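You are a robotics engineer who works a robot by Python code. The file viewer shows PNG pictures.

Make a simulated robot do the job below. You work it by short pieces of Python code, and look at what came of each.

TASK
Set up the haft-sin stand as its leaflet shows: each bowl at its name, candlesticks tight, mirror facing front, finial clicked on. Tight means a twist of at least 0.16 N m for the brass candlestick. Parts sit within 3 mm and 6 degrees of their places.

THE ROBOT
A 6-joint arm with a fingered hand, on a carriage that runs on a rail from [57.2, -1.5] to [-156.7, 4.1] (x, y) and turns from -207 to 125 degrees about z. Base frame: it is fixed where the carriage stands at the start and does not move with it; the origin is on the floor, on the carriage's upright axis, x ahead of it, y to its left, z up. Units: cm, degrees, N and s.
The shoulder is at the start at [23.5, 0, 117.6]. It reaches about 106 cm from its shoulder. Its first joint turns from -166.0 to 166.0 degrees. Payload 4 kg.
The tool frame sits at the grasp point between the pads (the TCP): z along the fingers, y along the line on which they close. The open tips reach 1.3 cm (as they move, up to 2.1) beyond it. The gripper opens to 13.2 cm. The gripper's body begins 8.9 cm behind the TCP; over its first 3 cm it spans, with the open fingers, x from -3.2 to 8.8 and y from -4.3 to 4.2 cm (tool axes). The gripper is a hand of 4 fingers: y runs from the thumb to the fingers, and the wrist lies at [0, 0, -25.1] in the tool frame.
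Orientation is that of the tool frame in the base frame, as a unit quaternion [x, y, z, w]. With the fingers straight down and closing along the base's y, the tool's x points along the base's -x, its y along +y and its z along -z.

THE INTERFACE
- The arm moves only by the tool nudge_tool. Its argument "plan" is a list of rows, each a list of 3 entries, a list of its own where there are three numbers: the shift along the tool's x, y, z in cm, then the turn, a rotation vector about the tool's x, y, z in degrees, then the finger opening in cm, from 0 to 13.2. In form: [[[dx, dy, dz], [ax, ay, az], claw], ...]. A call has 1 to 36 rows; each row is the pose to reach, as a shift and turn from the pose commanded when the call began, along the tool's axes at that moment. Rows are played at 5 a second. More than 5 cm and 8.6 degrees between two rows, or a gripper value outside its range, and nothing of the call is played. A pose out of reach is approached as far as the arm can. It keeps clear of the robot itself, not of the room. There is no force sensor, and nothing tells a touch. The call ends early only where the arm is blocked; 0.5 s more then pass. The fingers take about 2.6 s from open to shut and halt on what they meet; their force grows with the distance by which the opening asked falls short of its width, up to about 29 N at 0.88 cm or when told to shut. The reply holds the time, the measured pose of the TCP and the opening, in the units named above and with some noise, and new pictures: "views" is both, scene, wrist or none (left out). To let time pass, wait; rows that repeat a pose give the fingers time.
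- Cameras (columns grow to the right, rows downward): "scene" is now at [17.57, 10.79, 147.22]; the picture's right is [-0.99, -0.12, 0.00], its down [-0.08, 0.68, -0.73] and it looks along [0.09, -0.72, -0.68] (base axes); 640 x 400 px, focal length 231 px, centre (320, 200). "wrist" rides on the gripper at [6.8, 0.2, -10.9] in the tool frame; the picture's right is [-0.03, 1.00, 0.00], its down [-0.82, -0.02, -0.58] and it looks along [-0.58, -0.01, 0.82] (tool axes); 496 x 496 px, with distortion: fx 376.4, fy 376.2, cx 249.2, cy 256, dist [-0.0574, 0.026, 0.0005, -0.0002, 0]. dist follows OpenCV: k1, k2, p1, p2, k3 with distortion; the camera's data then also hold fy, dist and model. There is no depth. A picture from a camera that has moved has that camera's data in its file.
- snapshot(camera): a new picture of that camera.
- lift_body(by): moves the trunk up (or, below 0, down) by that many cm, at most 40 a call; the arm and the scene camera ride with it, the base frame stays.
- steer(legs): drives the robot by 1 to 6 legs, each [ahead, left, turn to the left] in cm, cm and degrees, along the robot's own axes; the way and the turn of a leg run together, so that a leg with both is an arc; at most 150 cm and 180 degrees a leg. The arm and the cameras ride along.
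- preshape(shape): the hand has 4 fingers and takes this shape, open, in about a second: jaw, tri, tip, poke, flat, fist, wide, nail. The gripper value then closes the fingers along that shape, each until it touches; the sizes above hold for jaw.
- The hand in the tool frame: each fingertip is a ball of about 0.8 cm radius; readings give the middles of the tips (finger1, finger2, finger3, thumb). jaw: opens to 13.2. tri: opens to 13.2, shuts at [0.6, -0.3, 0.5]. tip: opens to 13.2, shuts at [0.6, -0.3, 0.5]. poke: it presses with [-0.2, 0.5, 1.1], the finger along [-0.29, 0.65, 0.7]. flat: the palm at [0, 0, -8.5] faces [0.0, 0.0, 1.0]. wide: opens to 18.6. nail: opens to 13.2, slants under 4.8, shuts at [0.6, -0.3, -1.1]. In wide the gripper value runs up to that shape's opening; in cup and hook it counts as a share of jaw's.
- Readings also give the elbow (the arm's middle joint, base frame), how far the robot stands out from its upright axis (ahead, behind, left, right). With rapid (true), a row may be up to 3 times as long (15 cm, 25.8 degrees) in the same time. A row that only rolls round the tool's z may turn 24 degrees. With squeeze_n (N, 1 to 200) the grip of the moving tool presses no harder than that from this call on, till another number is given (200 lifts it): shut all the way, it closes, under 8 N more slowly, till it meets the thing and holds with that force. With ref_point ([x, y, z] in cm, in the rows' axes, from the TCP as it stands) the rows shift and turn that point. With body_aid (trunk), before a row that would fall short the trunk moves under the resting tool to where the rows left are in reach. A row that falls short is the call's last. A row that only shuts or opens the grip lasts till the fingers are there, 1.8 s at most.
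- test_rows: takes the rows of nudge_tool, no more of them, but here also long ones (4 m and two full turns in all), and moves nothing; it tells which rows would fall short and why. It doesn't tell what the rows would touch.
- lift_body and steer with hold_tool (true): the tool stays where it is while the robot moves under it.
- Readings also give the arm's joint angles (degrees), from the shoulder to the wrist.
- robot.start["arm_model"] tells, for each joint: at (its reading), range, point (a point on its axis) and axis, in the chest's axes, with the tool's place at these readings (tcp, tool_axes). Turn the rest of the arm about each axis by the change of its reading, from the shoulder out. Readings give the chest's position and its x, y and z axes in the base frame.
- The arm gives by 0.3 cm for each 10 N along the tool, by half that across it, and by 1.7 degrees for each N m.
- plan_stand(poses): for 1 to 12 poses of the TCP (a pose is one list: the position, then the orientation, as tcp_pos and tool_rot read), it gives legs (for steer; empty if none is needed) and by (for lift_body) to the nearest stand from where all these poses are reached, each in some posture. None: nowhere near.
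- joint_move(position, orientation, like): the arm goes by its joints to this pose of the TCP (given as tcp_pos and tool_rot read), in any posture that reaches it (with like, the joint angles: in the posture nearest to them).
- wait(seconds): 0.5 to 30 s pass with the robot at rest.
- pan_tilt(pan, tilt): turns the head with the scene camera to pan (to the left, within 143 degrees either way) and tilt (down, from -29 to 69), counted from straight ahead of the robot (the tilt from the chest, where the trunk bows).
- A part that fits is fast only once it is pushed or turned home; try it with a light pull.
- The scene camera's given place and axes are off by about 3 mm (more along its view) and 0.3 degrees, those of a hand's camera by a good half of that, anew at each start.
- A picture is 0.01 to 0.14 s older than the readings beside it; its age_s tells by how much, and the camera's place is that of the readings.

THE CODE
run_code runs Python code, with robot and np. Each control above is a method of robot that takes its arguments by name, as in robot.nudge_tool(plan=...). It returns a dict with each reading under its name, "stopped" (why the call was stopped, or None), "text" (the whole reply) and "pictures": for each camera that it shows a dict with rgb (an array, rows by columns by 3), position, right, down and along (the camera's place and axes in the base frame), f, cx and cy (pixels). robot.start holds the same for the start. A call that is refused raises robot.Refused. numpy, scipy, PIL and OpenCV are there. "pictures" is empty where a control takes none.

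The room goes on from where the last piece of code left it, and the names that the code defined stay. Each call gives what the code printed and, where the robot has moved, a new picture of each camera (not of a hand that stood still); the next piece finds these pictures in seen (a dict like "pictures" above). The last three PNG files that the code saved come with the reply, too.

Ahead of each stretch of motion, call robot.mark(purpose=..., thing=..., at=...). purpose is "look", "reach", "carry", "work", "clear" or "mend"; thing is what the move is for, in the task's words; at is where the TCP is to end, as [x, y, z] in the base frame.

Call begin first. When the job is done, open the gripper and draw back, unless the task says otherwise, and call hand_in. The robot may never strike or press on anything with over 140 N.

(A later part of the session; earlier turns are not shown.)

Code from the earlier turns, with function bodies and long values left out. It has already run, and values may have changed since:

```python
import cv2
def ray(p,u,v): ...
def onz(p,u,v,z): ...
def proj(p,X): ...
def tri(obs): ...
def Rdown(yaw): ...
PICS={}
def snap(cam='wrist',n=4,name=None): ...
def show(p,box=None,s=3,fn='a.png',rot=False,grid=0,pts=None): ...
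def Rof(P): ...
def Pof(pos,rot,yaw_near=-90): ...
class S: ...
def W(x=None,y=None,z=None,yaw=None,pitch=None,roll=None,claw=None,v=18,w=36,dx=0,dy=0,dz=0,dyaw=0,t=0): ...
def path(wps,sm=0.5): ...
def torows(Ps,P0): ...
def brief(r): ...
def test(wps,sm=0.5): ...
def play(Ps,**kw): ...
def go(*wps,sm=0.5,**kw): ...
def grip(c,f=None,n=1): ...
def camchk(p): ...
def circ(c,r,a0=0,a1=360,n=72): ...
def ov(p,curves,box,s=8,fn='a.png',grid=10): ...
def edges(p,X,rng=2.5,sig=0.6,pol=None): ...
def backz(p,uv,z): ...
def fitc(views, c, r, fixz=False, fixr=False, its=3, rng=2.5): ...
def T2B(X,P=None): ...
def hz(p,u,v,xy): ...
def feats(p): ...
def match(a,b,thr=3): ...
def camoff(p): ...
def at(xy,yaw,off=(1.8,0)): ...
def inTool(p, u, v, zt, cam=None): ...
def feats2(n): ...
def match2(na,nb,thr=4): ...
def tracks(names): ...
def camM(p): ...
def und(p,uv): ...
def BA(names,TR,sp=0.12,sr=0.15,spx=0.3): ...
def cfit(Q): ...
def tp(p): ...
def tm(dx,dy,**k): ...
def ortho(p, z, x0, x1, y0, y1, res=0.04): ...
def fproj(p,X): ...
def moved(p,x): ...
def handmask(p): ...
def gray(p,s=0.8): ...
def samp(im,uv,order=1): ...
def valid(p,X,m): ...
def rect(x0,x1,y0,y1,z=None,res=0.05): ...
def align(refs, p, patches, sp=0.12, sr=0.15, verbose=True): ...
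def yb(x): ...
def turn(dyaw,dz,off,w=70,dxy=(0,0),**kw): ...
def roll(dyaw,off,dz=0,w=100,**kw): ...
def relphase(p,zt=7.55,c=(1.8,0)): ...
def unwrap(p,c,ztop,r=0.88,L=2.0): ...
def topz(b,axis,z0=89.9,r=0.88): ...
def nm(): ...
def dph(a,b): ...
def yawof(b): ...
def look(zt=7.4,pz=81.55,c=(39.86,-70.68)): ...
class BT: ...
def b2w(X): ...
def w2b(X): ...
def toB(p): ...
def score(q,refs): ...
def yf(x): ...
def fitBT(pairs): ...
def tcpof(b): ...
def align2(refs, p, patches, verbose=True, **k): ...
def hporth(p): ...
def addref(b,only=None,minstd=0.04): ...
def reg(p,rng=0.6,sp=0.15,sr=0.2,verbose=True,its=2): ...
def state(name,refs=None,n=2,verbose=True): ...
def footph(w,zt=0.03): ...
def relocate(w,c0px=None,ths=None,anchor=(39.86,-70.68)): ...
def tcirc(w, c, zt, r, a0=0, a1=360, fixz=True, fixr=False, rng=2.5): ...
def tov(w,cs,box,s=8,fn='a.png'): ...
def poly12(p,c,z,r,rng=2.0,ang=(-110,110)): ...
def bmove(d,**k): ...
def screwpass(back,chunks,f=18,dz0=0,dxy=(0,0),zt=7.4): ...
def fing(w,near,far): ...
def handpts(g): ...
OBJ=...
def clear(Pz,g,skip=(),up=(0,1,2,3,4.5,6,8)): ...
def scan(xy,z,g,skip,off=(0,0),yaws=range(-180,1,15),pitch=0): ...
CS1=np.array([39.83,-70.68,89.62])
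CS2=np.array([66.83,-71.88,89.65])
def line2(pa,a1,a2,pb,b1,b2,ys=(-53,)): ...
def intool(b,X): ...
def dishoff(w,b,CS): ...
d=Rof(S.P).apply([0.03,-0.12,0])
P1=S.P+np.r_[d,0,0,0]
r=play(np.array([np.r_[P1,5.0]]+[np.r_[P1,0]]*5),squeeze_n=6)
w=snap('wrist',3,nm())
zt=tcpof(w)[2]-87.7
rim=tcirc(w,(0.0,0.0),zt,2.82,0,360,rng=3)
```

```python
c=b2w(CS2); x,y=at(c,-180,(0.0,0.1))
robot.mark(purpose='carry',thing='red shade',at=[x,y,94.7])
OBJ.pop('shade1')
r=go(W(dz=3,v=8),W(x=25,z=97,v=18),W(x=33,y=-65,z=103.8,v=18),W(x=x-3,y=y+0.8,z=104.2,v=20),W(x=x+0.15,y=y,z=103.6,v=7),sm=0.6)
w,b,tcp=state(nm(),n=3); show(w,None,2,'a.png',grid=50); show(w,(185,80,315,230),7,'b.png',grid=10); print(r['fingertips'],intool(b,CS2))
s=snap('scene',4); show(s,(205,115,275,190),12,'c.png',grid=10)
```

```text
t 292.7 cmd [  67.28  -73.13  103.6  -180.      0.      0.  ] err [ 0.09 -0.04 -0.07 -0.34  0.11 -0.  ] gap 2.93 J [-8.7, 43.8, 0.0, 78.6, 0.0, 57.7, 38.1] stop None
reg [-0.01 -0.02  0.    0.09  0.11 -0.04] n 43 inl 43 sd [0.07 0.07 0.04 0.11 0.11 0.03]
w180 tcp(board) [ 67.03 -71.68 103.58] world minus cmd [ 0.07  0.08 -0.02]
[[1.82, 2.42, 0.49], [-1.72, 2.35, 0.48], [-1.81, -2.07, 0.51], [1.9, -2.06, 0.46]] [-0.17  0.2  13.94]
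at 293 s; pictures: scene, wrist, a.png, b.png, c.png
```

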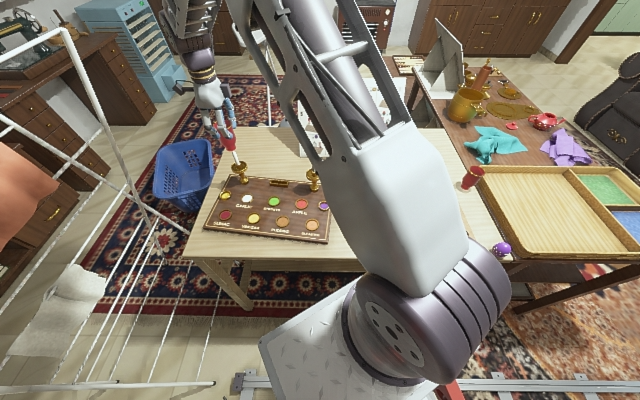

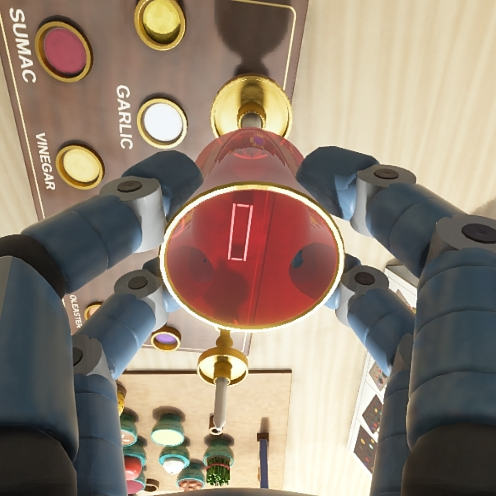

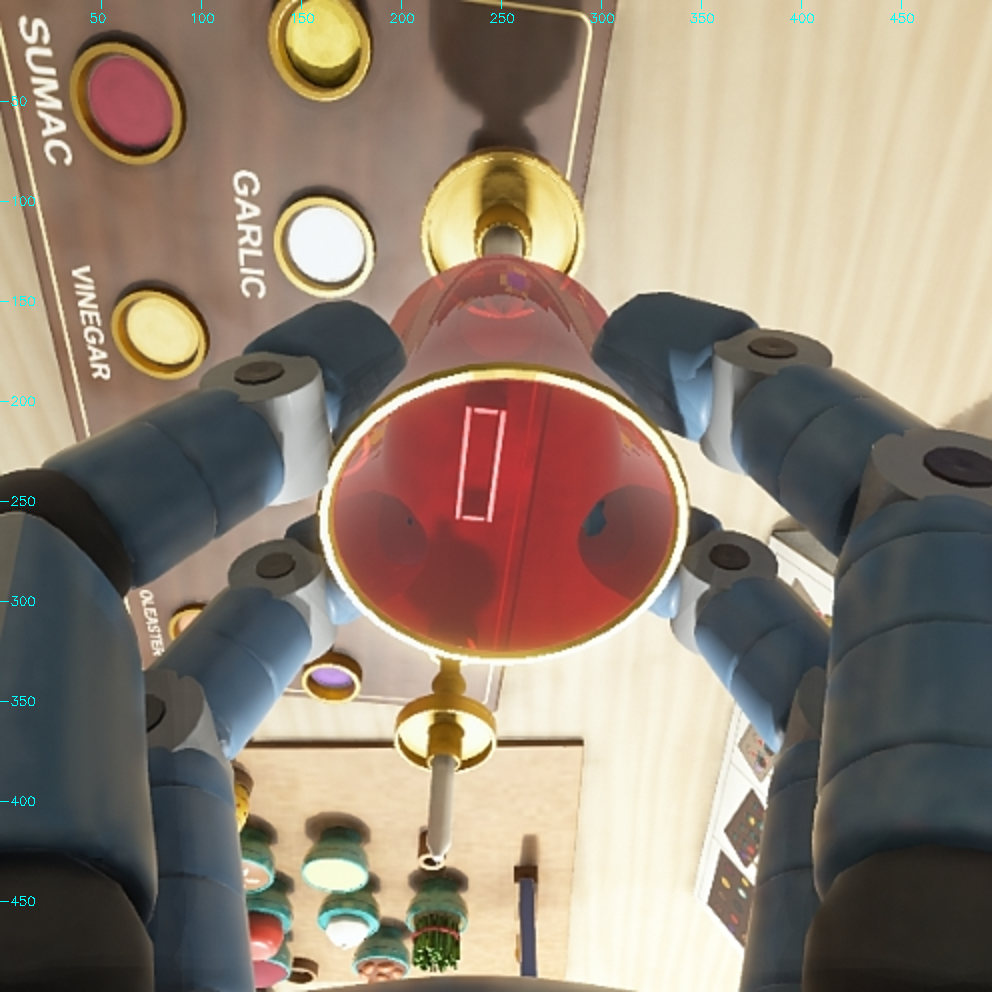

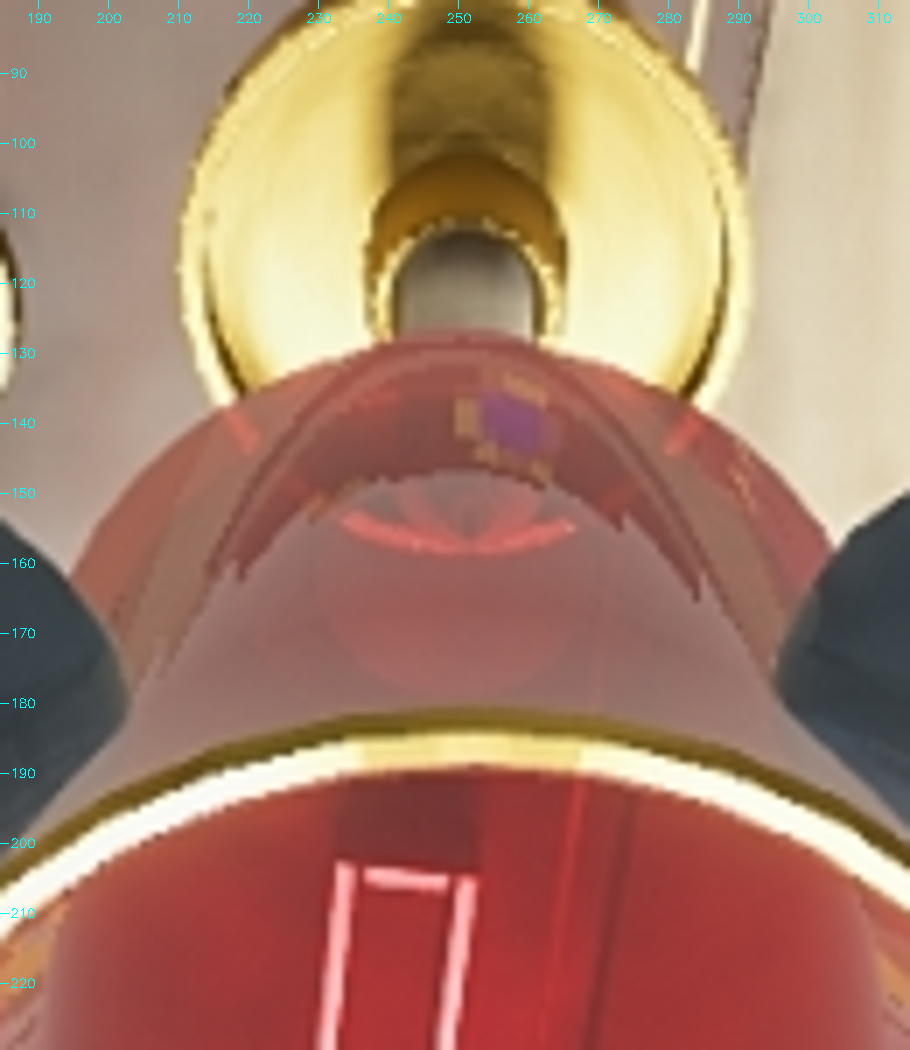

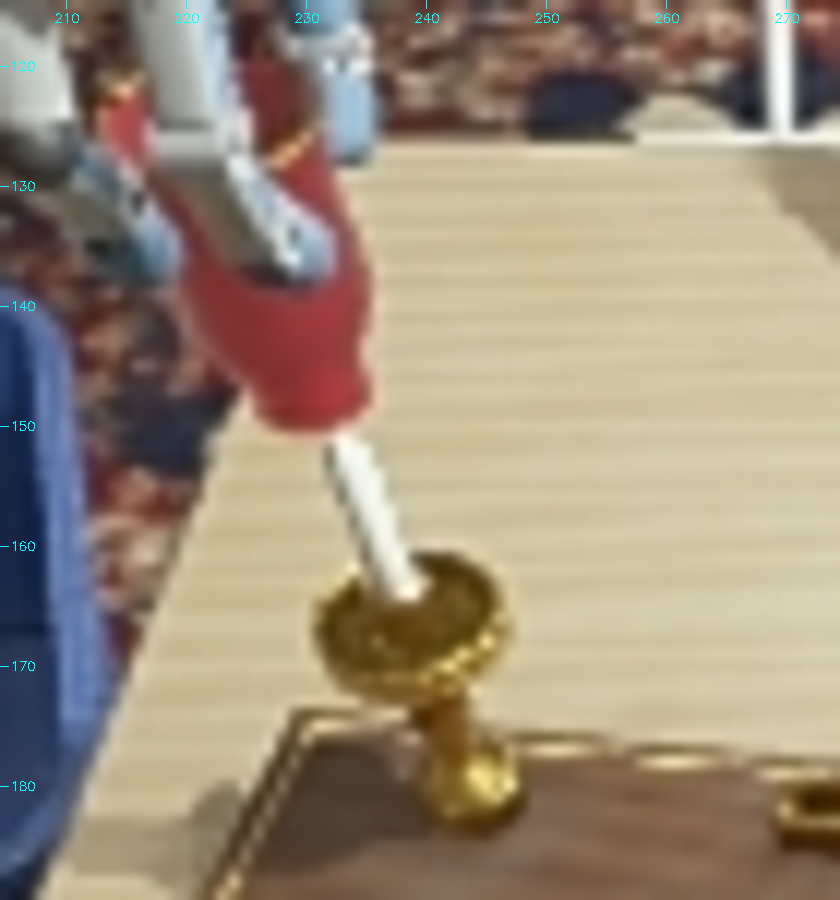

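```python
w6=snap('wrist',8)
def enh(p,box,s=10,fn='a.png',curves=()):
    im=p['rgb'].astype(float); q=dict(p); x0,y0,x1,y1=box
    g=im[...,0]-0.5*(im[...,1]+im[...,2]); g=g-cv2.GaussianBlur(g,(0,0),6); g=np.clip(128+g*14,0,255).astype(np.uint8); q['rgb']=np.dstack([g]*3)
    if len(curves): tov(q,curves,box,s,fn)
    else: show(q,box,s,fn,grid=10)
    return q
q=enh(w6,(215,135,285,190),12,'a.png')
nk=tcirc(q,(-0.1,0.1),7.05,1.0,120,240,fixr=False,rng=2); print(nk)
print([inTool(w,u,v,7.05) for u,v in [(250.3,179),(231,160),(269.7,160)]])
sl=tcirc(w6,(-0.17,0.2),13.94,0.72,-100,100,rng=2); print(sl)
di=tcirc(w6,(-0.17,0.2),15.3,2.8,-110,110,rng=2); print(di)
rim=tcirc(w6,(0.0,0.1),-1.76,2.82,0,360,rng=3); print(rim)
tov(w6,[sl,nk],(215,95,285,190),10,'b.png')
```

```text
circle [ 0.05 -0.09 -7.05  1.06] mad 0.012 n [71]
[0.05 0.09 7.05 1.06]
[array([-1.02,  0.1 ,  7.05]), array([ 0.02, -0.83,  7.05]), array([-0.03,  1.09,  7.05])]
circle [ -0.17  -0.2  -13.94   0.73] mad 0.007 n [72]
[-0.18  0.2  13.94  0.73]
circle [ -0.28  -0.19 -15.3    2.77] mad 0.012 n [72]
[-0.27  0.19 15.3   2.77]
circle [-0.02 -0.11  1.76  2.8 ] mad 0.01 n [42]
[-0.02  0.11 -1.76  2.8 ]
at 293 s; pictures: a.png, b.png
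```

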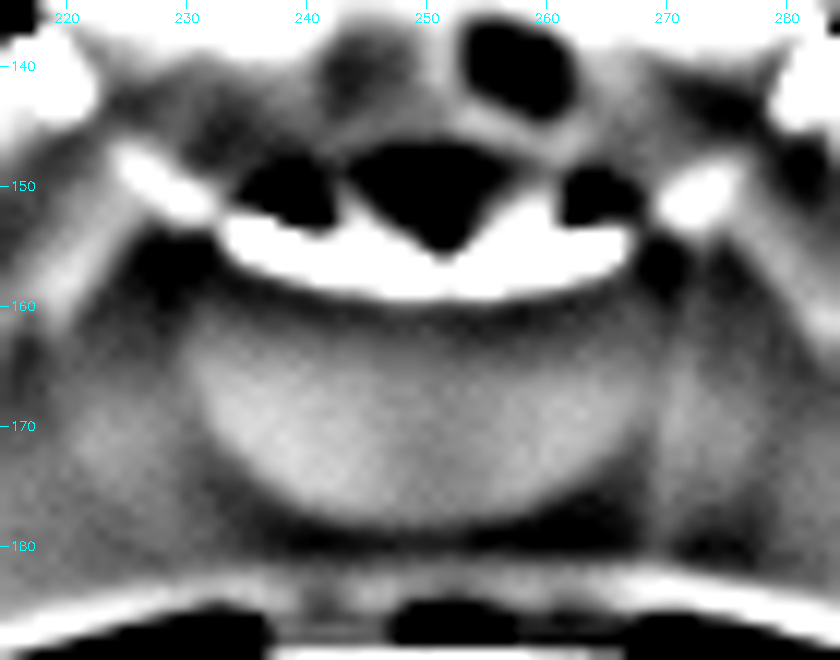

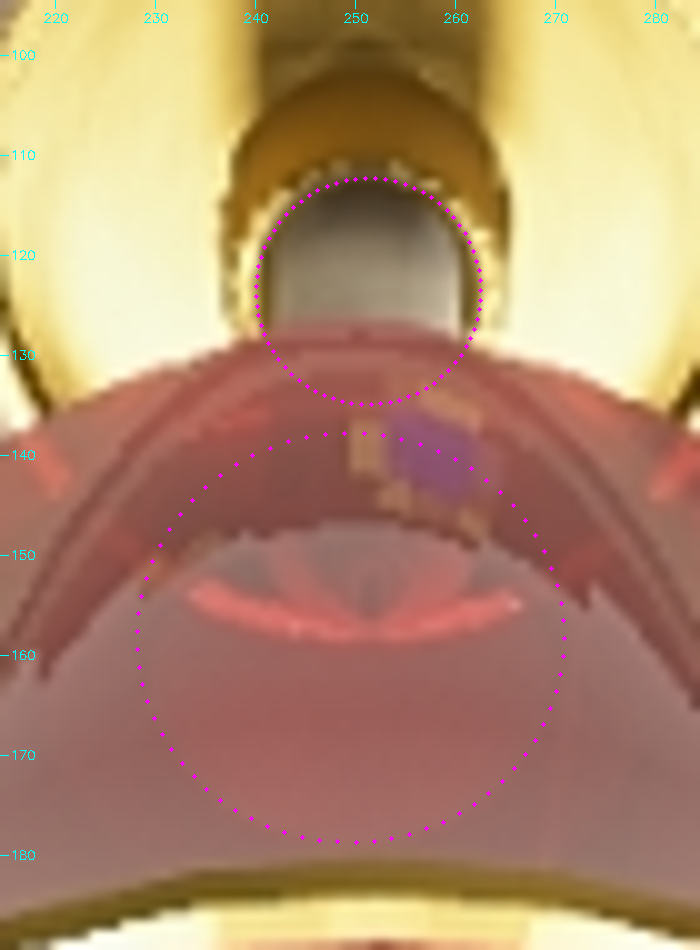

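```python
r=go(tm(-0.2,0.08,dz=-0.7,v=3),W(z=97.2,v=5),sm=0.4)
w,b,tcp=state(nm(),n=4); print(r['fingertips'],intool(b,CS2)); zt=intool(b,CS2)[2]
di=tcirc(w,(-0.05,0.1),zt+1.36,2.78,-70,70,fixr=True,rng=2.5); print(di)
q=enh(w,(215,135,285,190),12,'a.png'); nk=tcirc(q,(0.05,0.1),7.05,1.06,120,240,fixr=True,rng=2); print(nk)
tov(w,[di,nk],(180,95,320,200),7,'b.png')
```

```text
t 294.9 cmd [  67.08  -73.21   97.2  -180.      0.      0.  ] err [-0.15  0.03  0.04 -0.34  0.    0.  ] gap 2.92 J [-8.4, 48.0, 0.0, 81.1, 0.0, 50.9, 37.7] stop None
reg [ 0.07  0.03 -0.06  0.13  0.03  0.04] n 26 inl 26 sd [0.07 0.06 0.03 0.13 0.14 0.03]
w181 tcp(board) [ 66.59 -71.83  97.23] world minus cmd [-0.18  0.06  0.03]
[[1.82, 2.42, 0.49], [-1.72, 2.35, 0.48], [-1.81, -2.07, 0.51], [1.9, -2.06, 0.46]] [0.22 0.09 7.58]
circle [ 0.06 -0.09 -8.94  2.78] mad 0.016 n [71]
[0.06 0.09 8.94 2.78]
circle [-0.08 -0.09 -7.05  1.06] mad 0.02 n [49]
[-0.08  0.09  7.05  1.06]
at 295 s; pictures: scene, wrist, a.png, b.png
```

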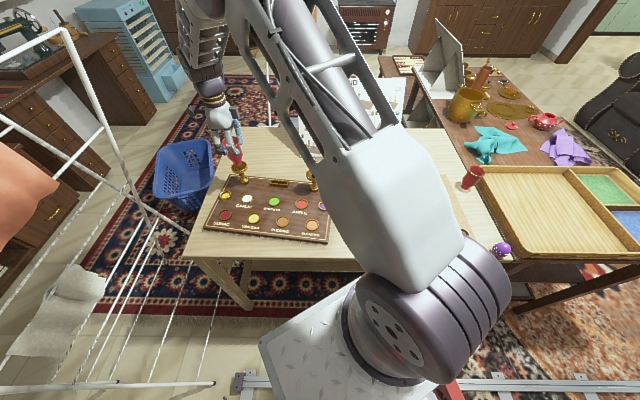

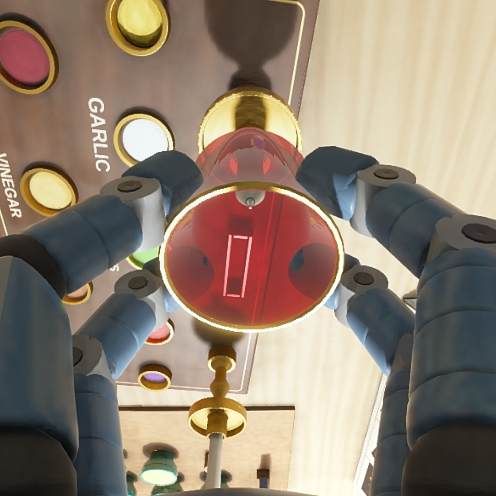

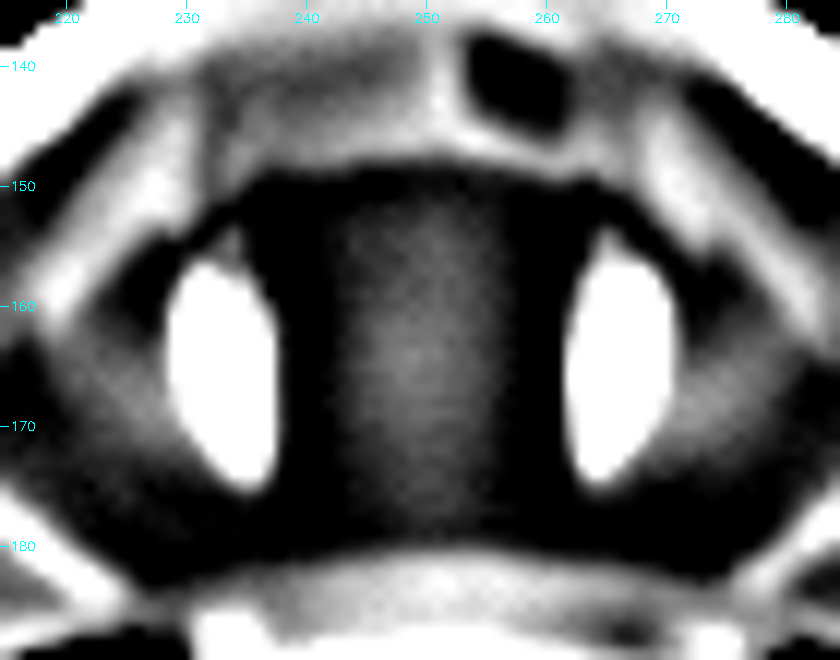

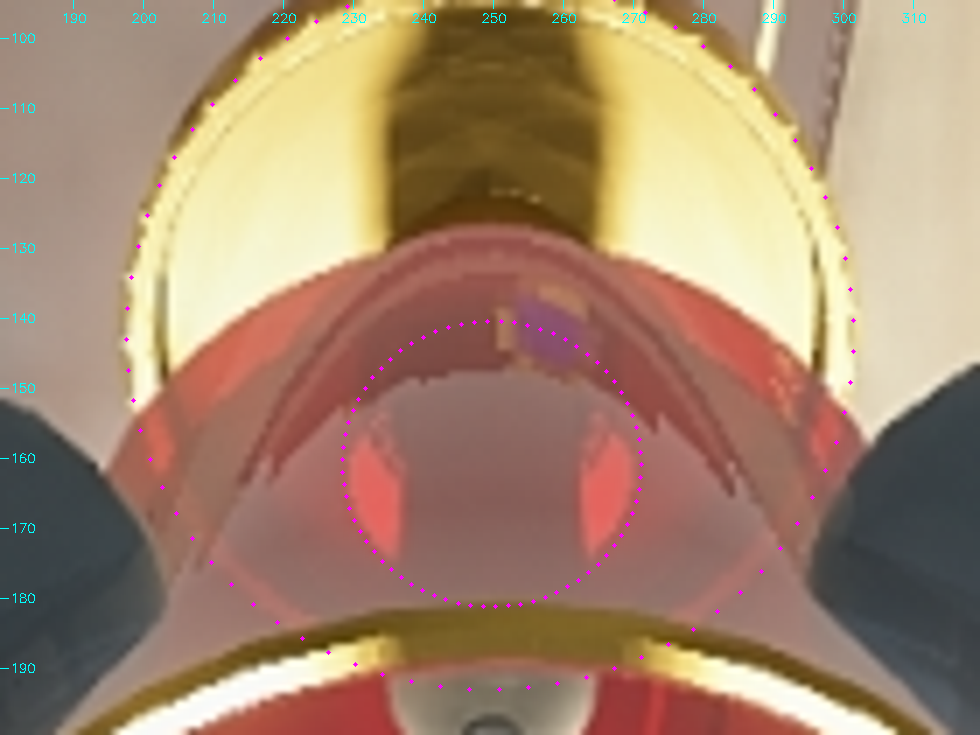

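```python
r=go(tm(0.14,0.0,dz=-0.2,v=1.5),W(z=95.9,v=2),sm=0.4)
e=np.array(r['tcp_pos'])-S.P[:3]
if e[2]<0.2: r=go(W(z=94.6,v=2),sm=0.4)
w,b,tcp=state(nm(),n=4); print(r['fingertips'],intool(b,CS2))
rim=tcirc(w,(0.0,0.1),-1.76,2.82,0,360,rng=3); print(rim)
show(w,(150,95,350,340),4,'b.png',grid=10)
s=snap('scene',4); show(s,(205,115,275,190),12,'c.png',grid=10)
```

```text
t 296.3 cmd [  67.22  -73.21   95.9  -180.      0.      0.  ] err [-0.07 -0.11 -0.1  -0.34  0.    0.  ] gap 2.92 J [-8.4, 49.4, 0.0, 80.8, 0.1, 49.8, 37.7] stop None
t 297.6 cmd [  67.22  -73.21   94.6  -180.      0.      0.  ] err [-0.03 -0.19  0.18 -0.34 -0.11 -0.11] gap 2.92 J [-8.5, 50.2, 0.0, 81.0, 0.0, 48.7, 37.9] stop None
reg [-0.06 -0.07 -0.04 -0.06 -0.01 -0.04] n 21 inl 21 sd [0.07 0.08 0.04 0.17 0.16 0.03]
w182 tcp(board) [ 66.84 -71.77  94.77] world minus cmd [-0.07  0.09  0.17]
[[1.82, 2.42, 0.49], [-1.72, 2.35, 0.48], [-1.78, -2.02, 0.49], [1.9, -2.06, 0.46]] [-0.02  0.1   5.12]
circle [ 0.04 -0.1   1.76  2.75] mad 0.01 n [51]
[ 0.04  0.1  -1.76  2.76]
at 298 s; pictures: scene, wrist, b.png, c.png
```

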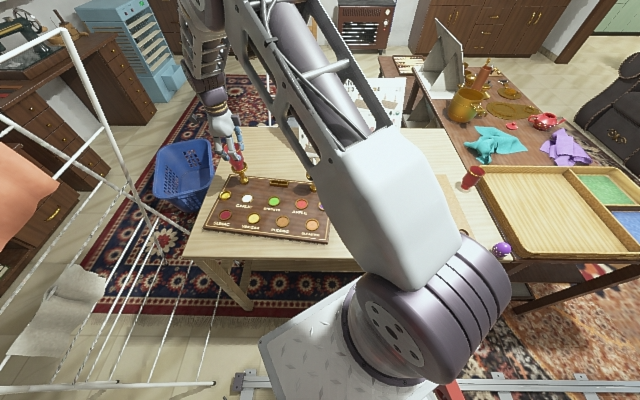

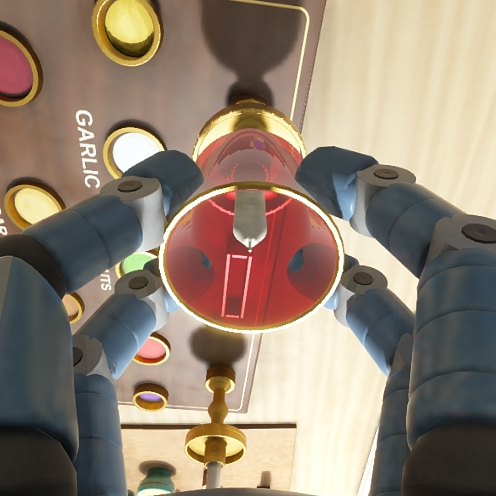

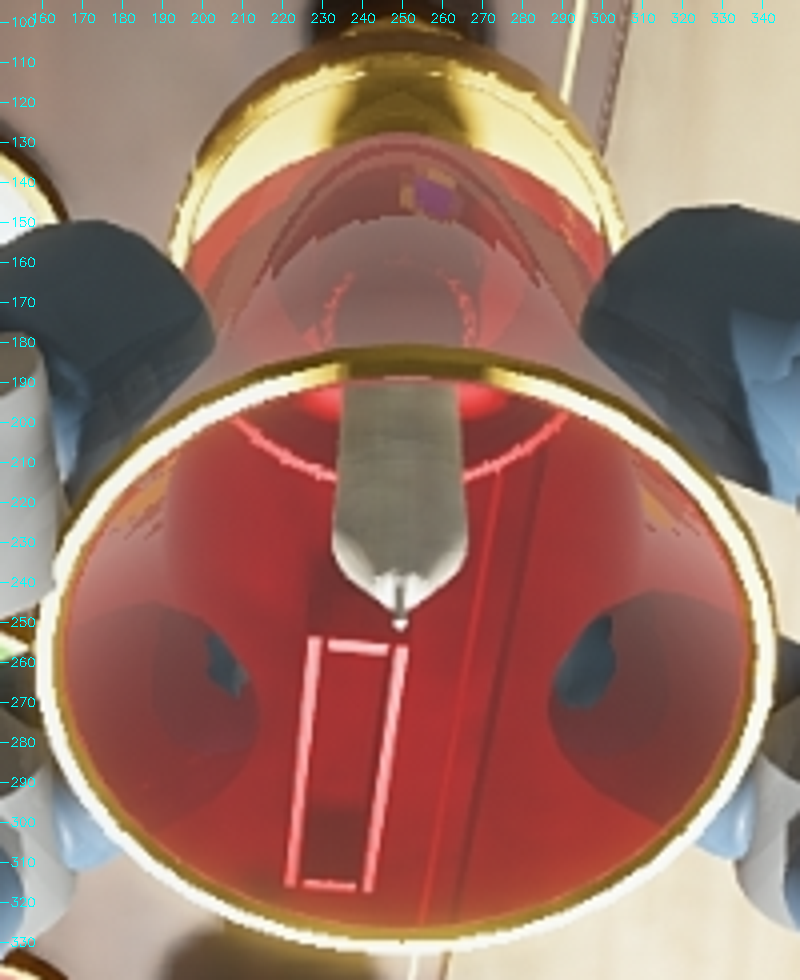

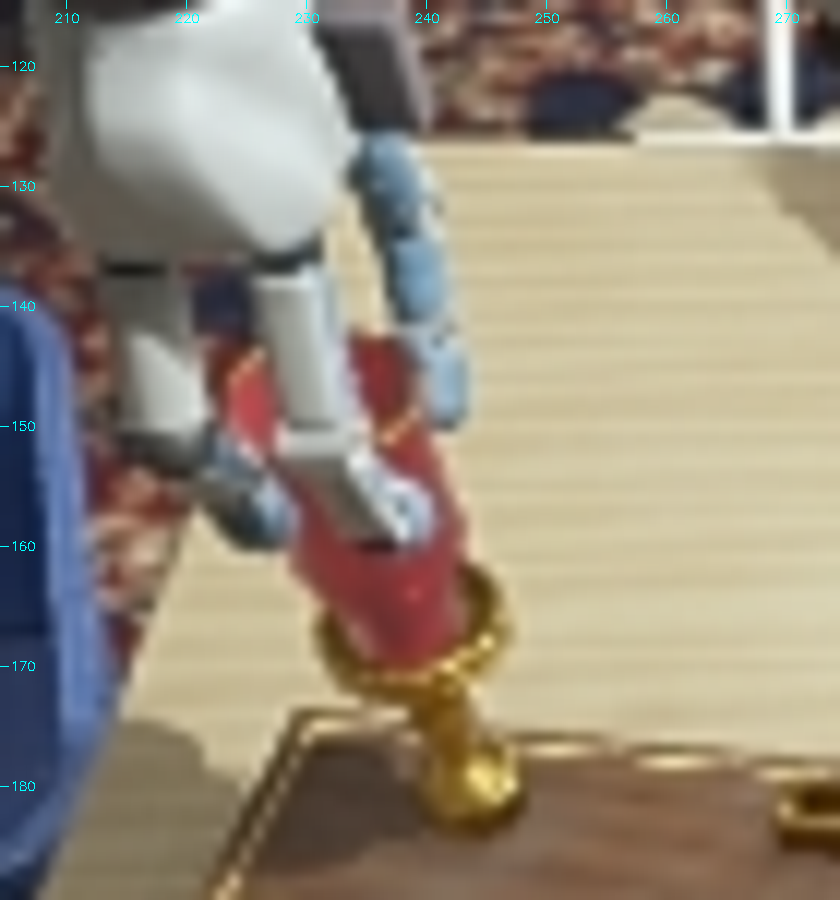

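```python
robot.mark(purpose='clear',thing='red shade',at=[67.2,-73.2,99.5])
r=go(W(dz=0.2,claw=6.5,t=0.7),sm=0.1)
robot.mark(purpose='reach',thing='second red shade',at=[-18.1,-71.3,85.45])
r=go(W(z=99.3,claw=7,v=10),W(x=61,y=-72,z=100.5,v=16),W(x=30,y=-68,z=100,v=21),W(x=0,y=-69,z=97,v=21),W(x=-16,y=-71,z=93,v=18),W(x=-18.1,y=-71.3,z=90.1,v=9),sm=0.6)
w=snap('wrist',3,nm()); show(w,None,2,'a.png',grid=50); print(tcpof(w))
s=snap('scene',4); show(s,(215,135,345,200),8,'c.png',grid=10)
```

```text
t 300.2 cmd [  67.22  -73.21   94.8  -180.      0.      0.  ] err [-0.22 -0.05 -0.16 -0.34 -0.11  0.  ] gap 6.39 J [-8.4, 50.1, 0.0, 81.2, 0.0, 48.6, 37.8] stop None
t 306.4 cmd [ -18.1  -71.3   90.1 -180.     0.     0. ] err [-0.17  0.07 -0.1  -0.34 -0.11  0.  ] gap 6.84 J [71.0, 56.0, 0.0, 77.3, 0.1, 46.8, -41.7] stop None
[-18.32 -71.08  90.14]
at 306 s; pictures: scene, wrist, a.png, c.png
```

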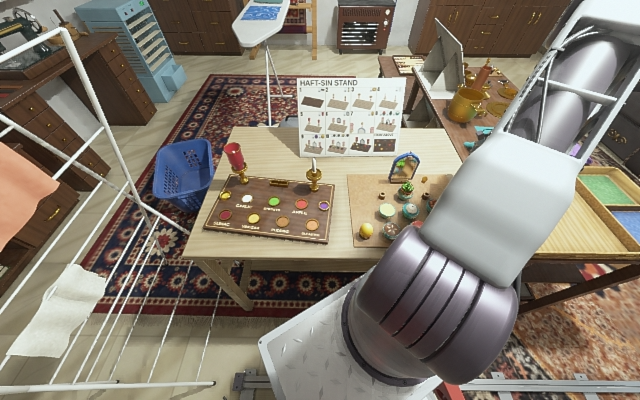

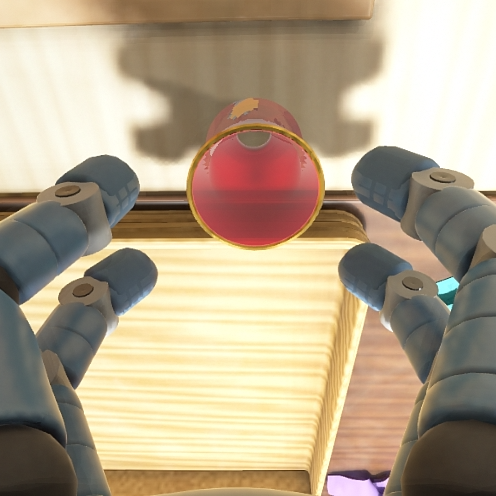

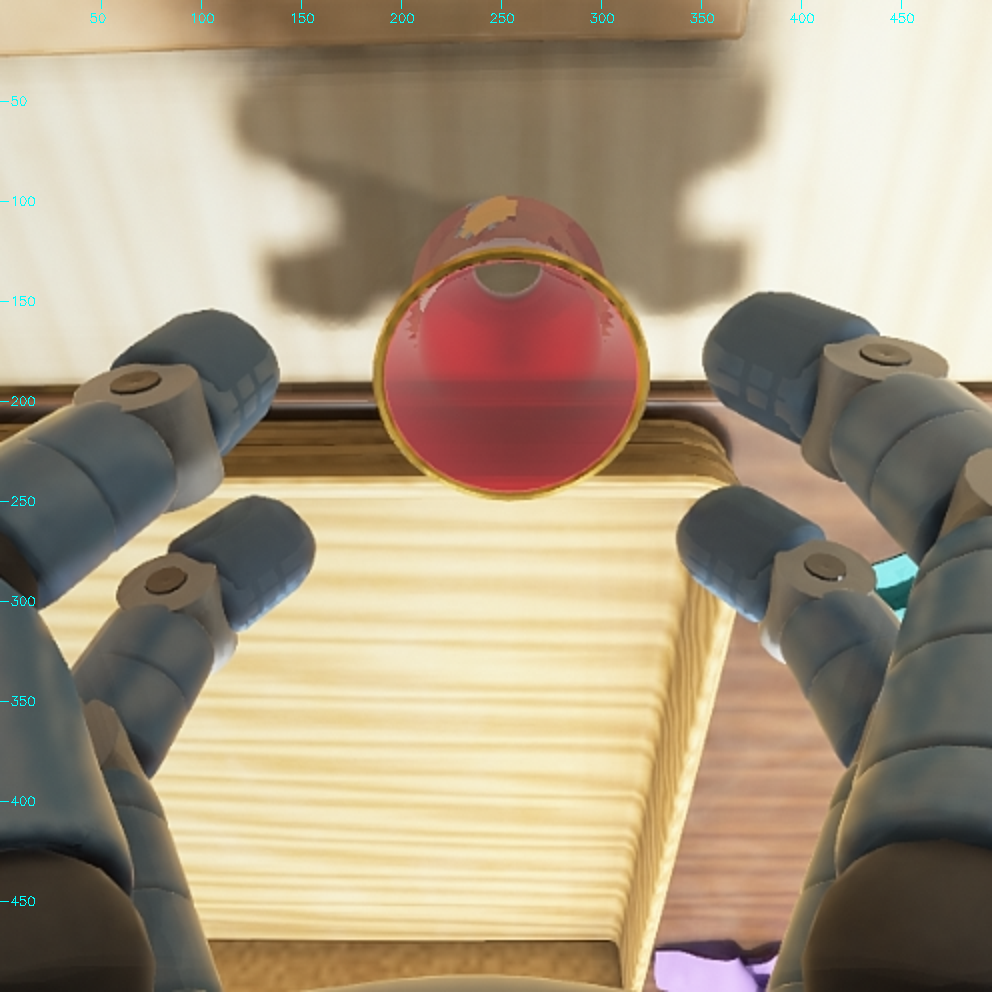

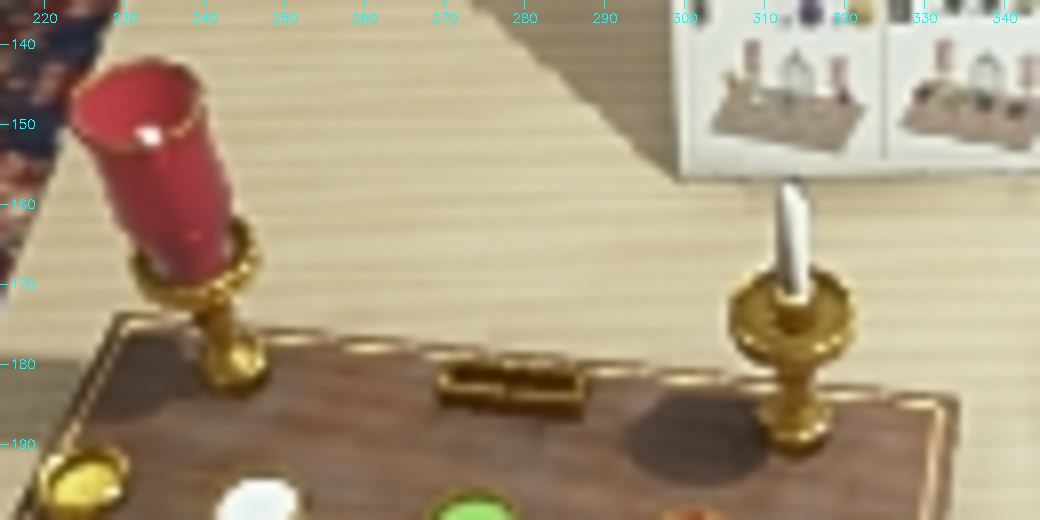

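```python
zt=90.1-87.05
rim=tcirc(w,(0.15,0.33),zt,2.8,0,360,rng=2.5); print(rim,[inTool(w,u,v,zt) for u,v in [(255,122.5),(256,250),(186.3,187),(324.7,186)]])
r=go(tm(rim[0]+0.03,rim[1]-0.1,dz=-1.5,v=5),W(z=85.45,claw=5.6,v=6),sm=0.4)
w=snap('wrist',2,nm()); zt=tcpof(w)[2]-87.05
rim=tcirc(w,(0.0,0.0),zt,2.8,0,360,rng=4); print(rim,zt); tov(w,[rim],(100,100,400,400),3,'a.png')
```

```text
circle [ 0.13 -0.32 -3.05  2.8 ] mad 0.01 n [57]
[0.13 0.32 3.05 2.8 ] [array([2.94, 0.36, 3.05]), array([-2.69,  0.3 ,  3.05]), array([ 0.46, -2.45,  3.05]), array([0.36, 3.11, 3.05])]
t 308.2 cmd [ -17.94  -71.52   85.45 -180.      0.      0.  ] err [-0.29  0.06  0.03 -0.34 -0.11  0.  ] gap 5.65 J [70.8, 60.4, 0.0, 76.1, 0.1, 43.6, -41.5] stop None
circle [-0.07 -0.05  1.45  2.79] mad 0.005 n [59]
[-0.07  0.05 -1.45  2.79] -1.4530071118405772
at 308 s; pictures: scene, wrist, a.png
```

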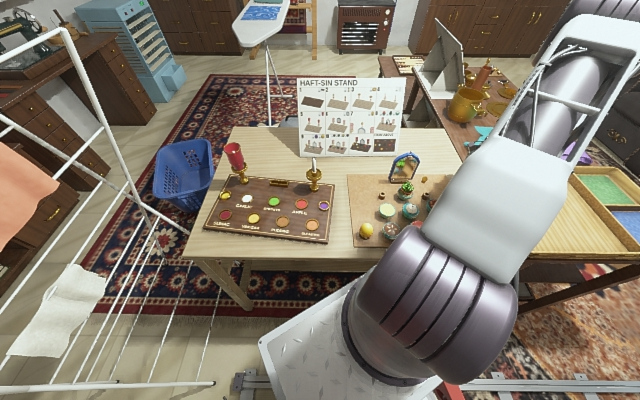

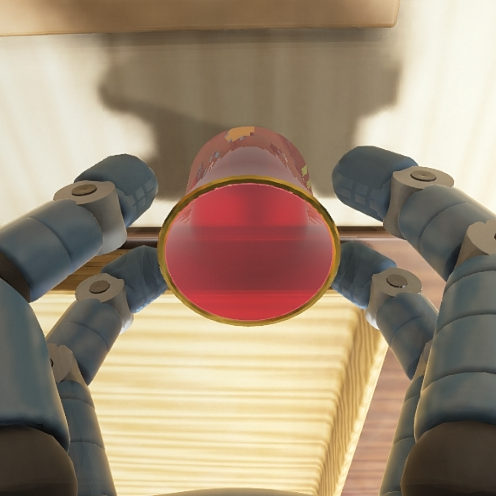

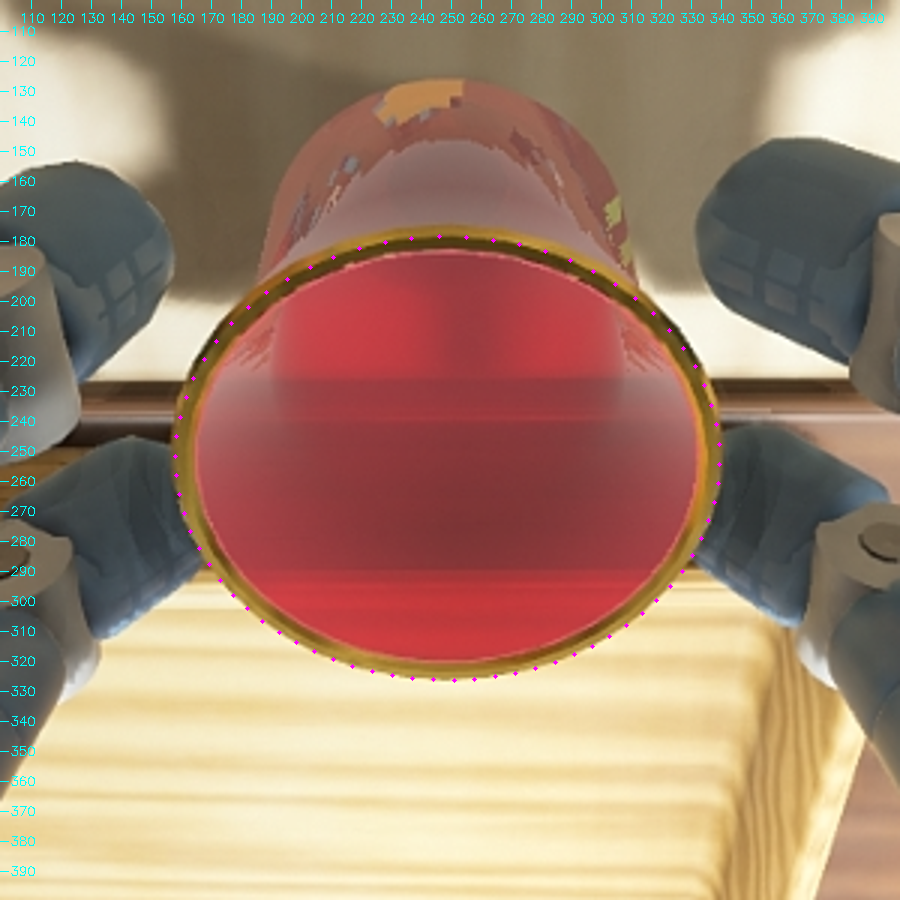

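```python
r=grip(0,6,n=5); T=np.array(r['fingertips'])
assert (abs(T[:,1])>1.7).all() and (abs(T[:,1])<2.9).all()
c=b2w(CS1); x,y=at(c,-180,(0.0,0.1))
robot.mark(purpose='carry',thing='second red shade',at=[x,y,94.8])
OBJ.pop('shade2')
r=go(W(dz=3,v=8),W(x=-16,y=-70.5,z=96,v=18),W(x=-4,y=-68,z=102.5,v=18),W(x=x-3,y=y,z=104.2,v=20),W(x=x+0.05,y=y,z=103.6,v=7),sm=0.6)
w,b,tcp=state(nm(),n=6); show(w,None,2,'a.png',grid=50); print(r['fingertips'],intool(b,CS1)); zt=intool(b,CS1)[2]
q=enh(w,(215,135,285,190),12,'c.png')
nk=tcirc(q,(0.0,0.1),7.2,1.06,120,240,fixr=True,rng=2.5); print(nk)
sl=tcirc(w,intool(b,CS1)[:2],zt,0.72,-100,100,rng=2.5); print(sl)
rim=tcirc(w,(0.0,0.1),-1.6,2.82,0,360,rng=3); print(rim)
tov(w,[sl,nk],(215,95,285,190),10,'b.png')
```

```text
t 310.7 cmd [ -17.94  -71.52   85.45 -180.      0.      0.  ] err [-0.29  0.07  0.02 -0.34  0.    0.  ] gap 3.09 J [70.8, 60.4, 0.0, 76.1, 0.1, 43.5, -41.5] stop None
tips [[1.72, 2.36, 0.54], [-1.85, 2.3, 0.47], [-1.85, -2.18, 0.54], [1.82, -2.37, 0.48]]
t 315.8 cmd [  40.44  -69.22  103.6  -180.      0.      0.  ] err [-0.01  0.07 -0.04 -0.23 -0.11  0.11] gap 3.1 J [13.4, 25.8, 0.0, 112.4, 0.0, 41.8, 16.0] stop None
reg [ 0.04 -0.16 -0.08  0.1   0.02  0.06] n 10 inl 10 sd [0.1  0.09 0.05 0.14 0.16 0.18]
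w185 tcp(board) [ 39.88 -70.57 103.55] world minus cmd [ 0.01  0.   -0.05]
[[1.8, 2.37, 0.45], [-1.85, 2.3, 0.47], [-1.75, -2.07, 0.54], [1.83, -2.3, 0.44]] [-0.03  0.15 13.93]
circle [ 0.06 -0.01 -7.2   1.06] mad 0.015 n [69]
[0.06 0.01 7.2  1.06]
circle [  0.05  -0.2  -13.93   0.74] mad 0.008 n [69]
[ 0.05  0.2  13.93  0.74]
circle [ 0.06 -0.07  1.6   2.75] mad 0.011 n [59]
[ 0.06  0.07 -1.6   2.76]
at 316 s; pictures: scene, wrist, a.png, c.png, b.png
```

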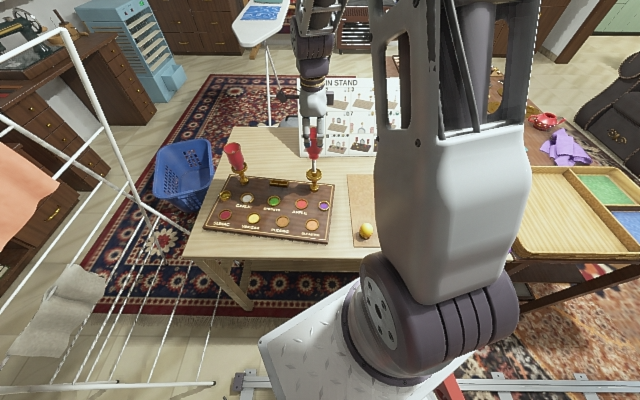

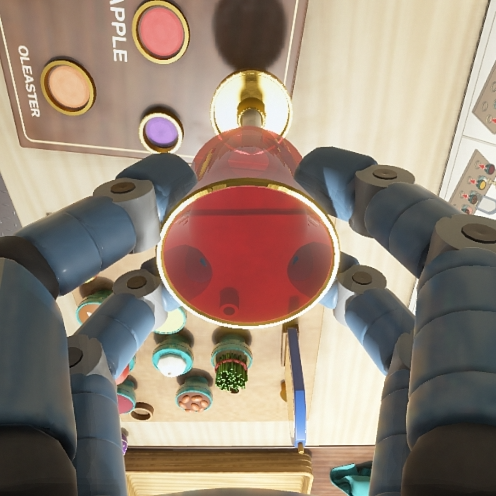

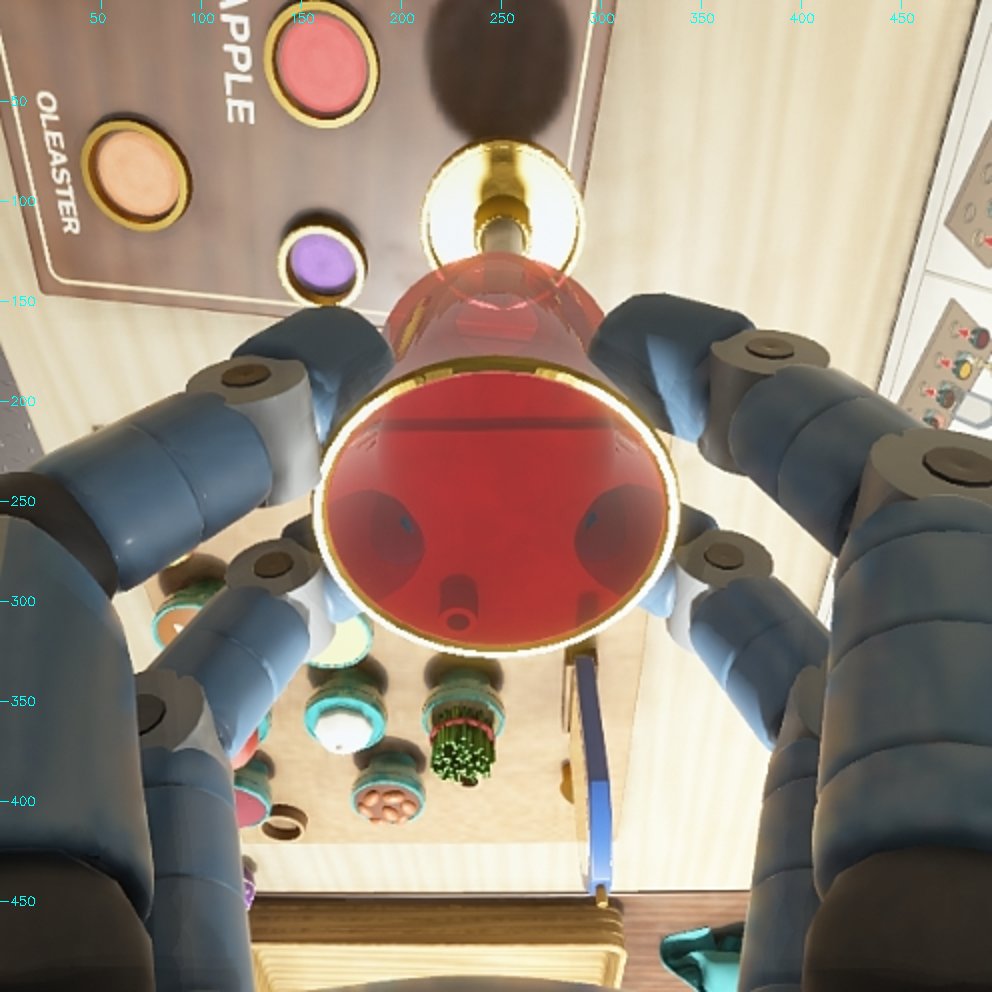

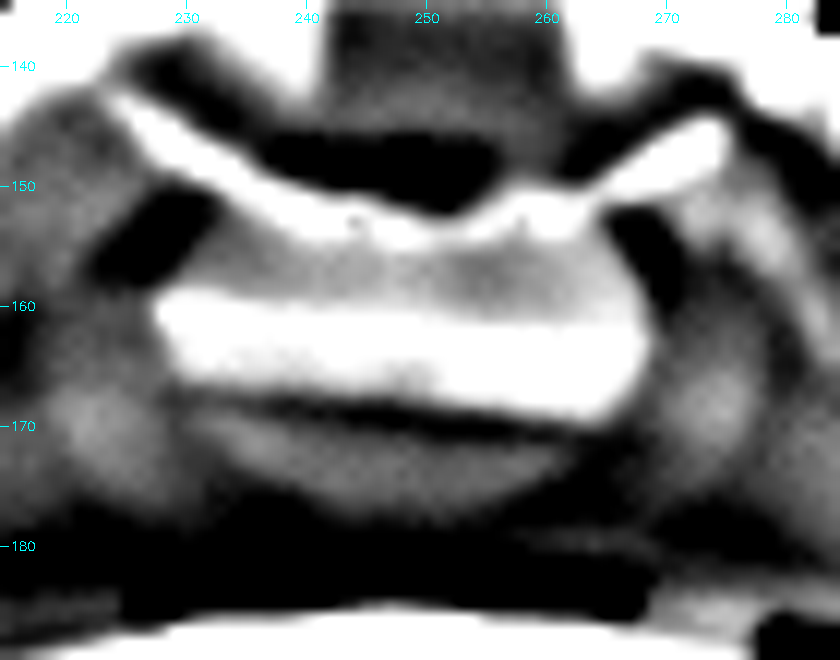

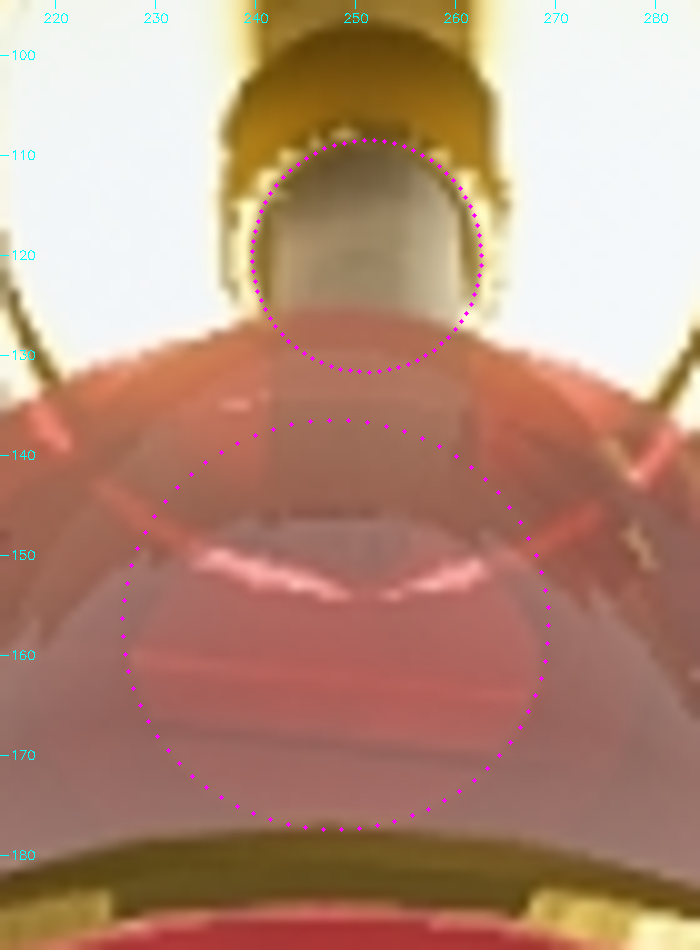

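```python
r=go(tm(0.08,0.13,dz=-0.7,v=3),W(z=97.3,v=5),sm=0.4)
w,b,tcp=state(nm(),n=4); print(r['fingertips'],intool(b,CS1)); zt=intool(b,CS1)[2]
di=tcirc(w,(0,0.05),zt+1.36,2.78,-70,70,fixr=True,rng=3); print(di)
q=enh(w,(215,135,285,190),12,'a.png'); nk=tcirc(q,(0.05,0.0),7.2,1.06,120,240,fixr=True,rng=2); print(nk)
tov(w,[di,nk],(180,85,320,200),7,'b.png')
```

```text
t 317.9 cmd [  40.52  -69.35   97.3  -180.      0.      0.  ] err [-0.05  0.08 -0.19 -0.23 -0.11  0.11] gap 3.1 J [13.4, 32.3, 0.0, 113.9, 0.1, 33.8, 16.0] stop None
reg [ 0.09 -0.08  0.   -0.07 -0.08 -0.03] n 6 inl 6 sd [0.09 0.08 0.04 0.16 0.17 0.19]
w186 tcp(board) [ 39.9  -70.61  97.16] world minus cmd [-0.05  0.09 -0.14]
[[1.8, 2.37, 0.45], [-1.85, 2.3, 0.47], [-1.75, -2.07, 0.54], [1.83, -2.3, 0.44]] [-0.09  0.06  7.54]
circle [-0.06 -0.04 -8.9   2.78] mad 0.017 n [72]
[-0.06  0.04  8.9   2.78]
circle [ 0.06 -0.03 -7.2   1.06] mad 0.022 n [55]
[0.06 0.03 7.2  1.06]
at 318 s; pictures: scene, wrist, a.png, b.png
```

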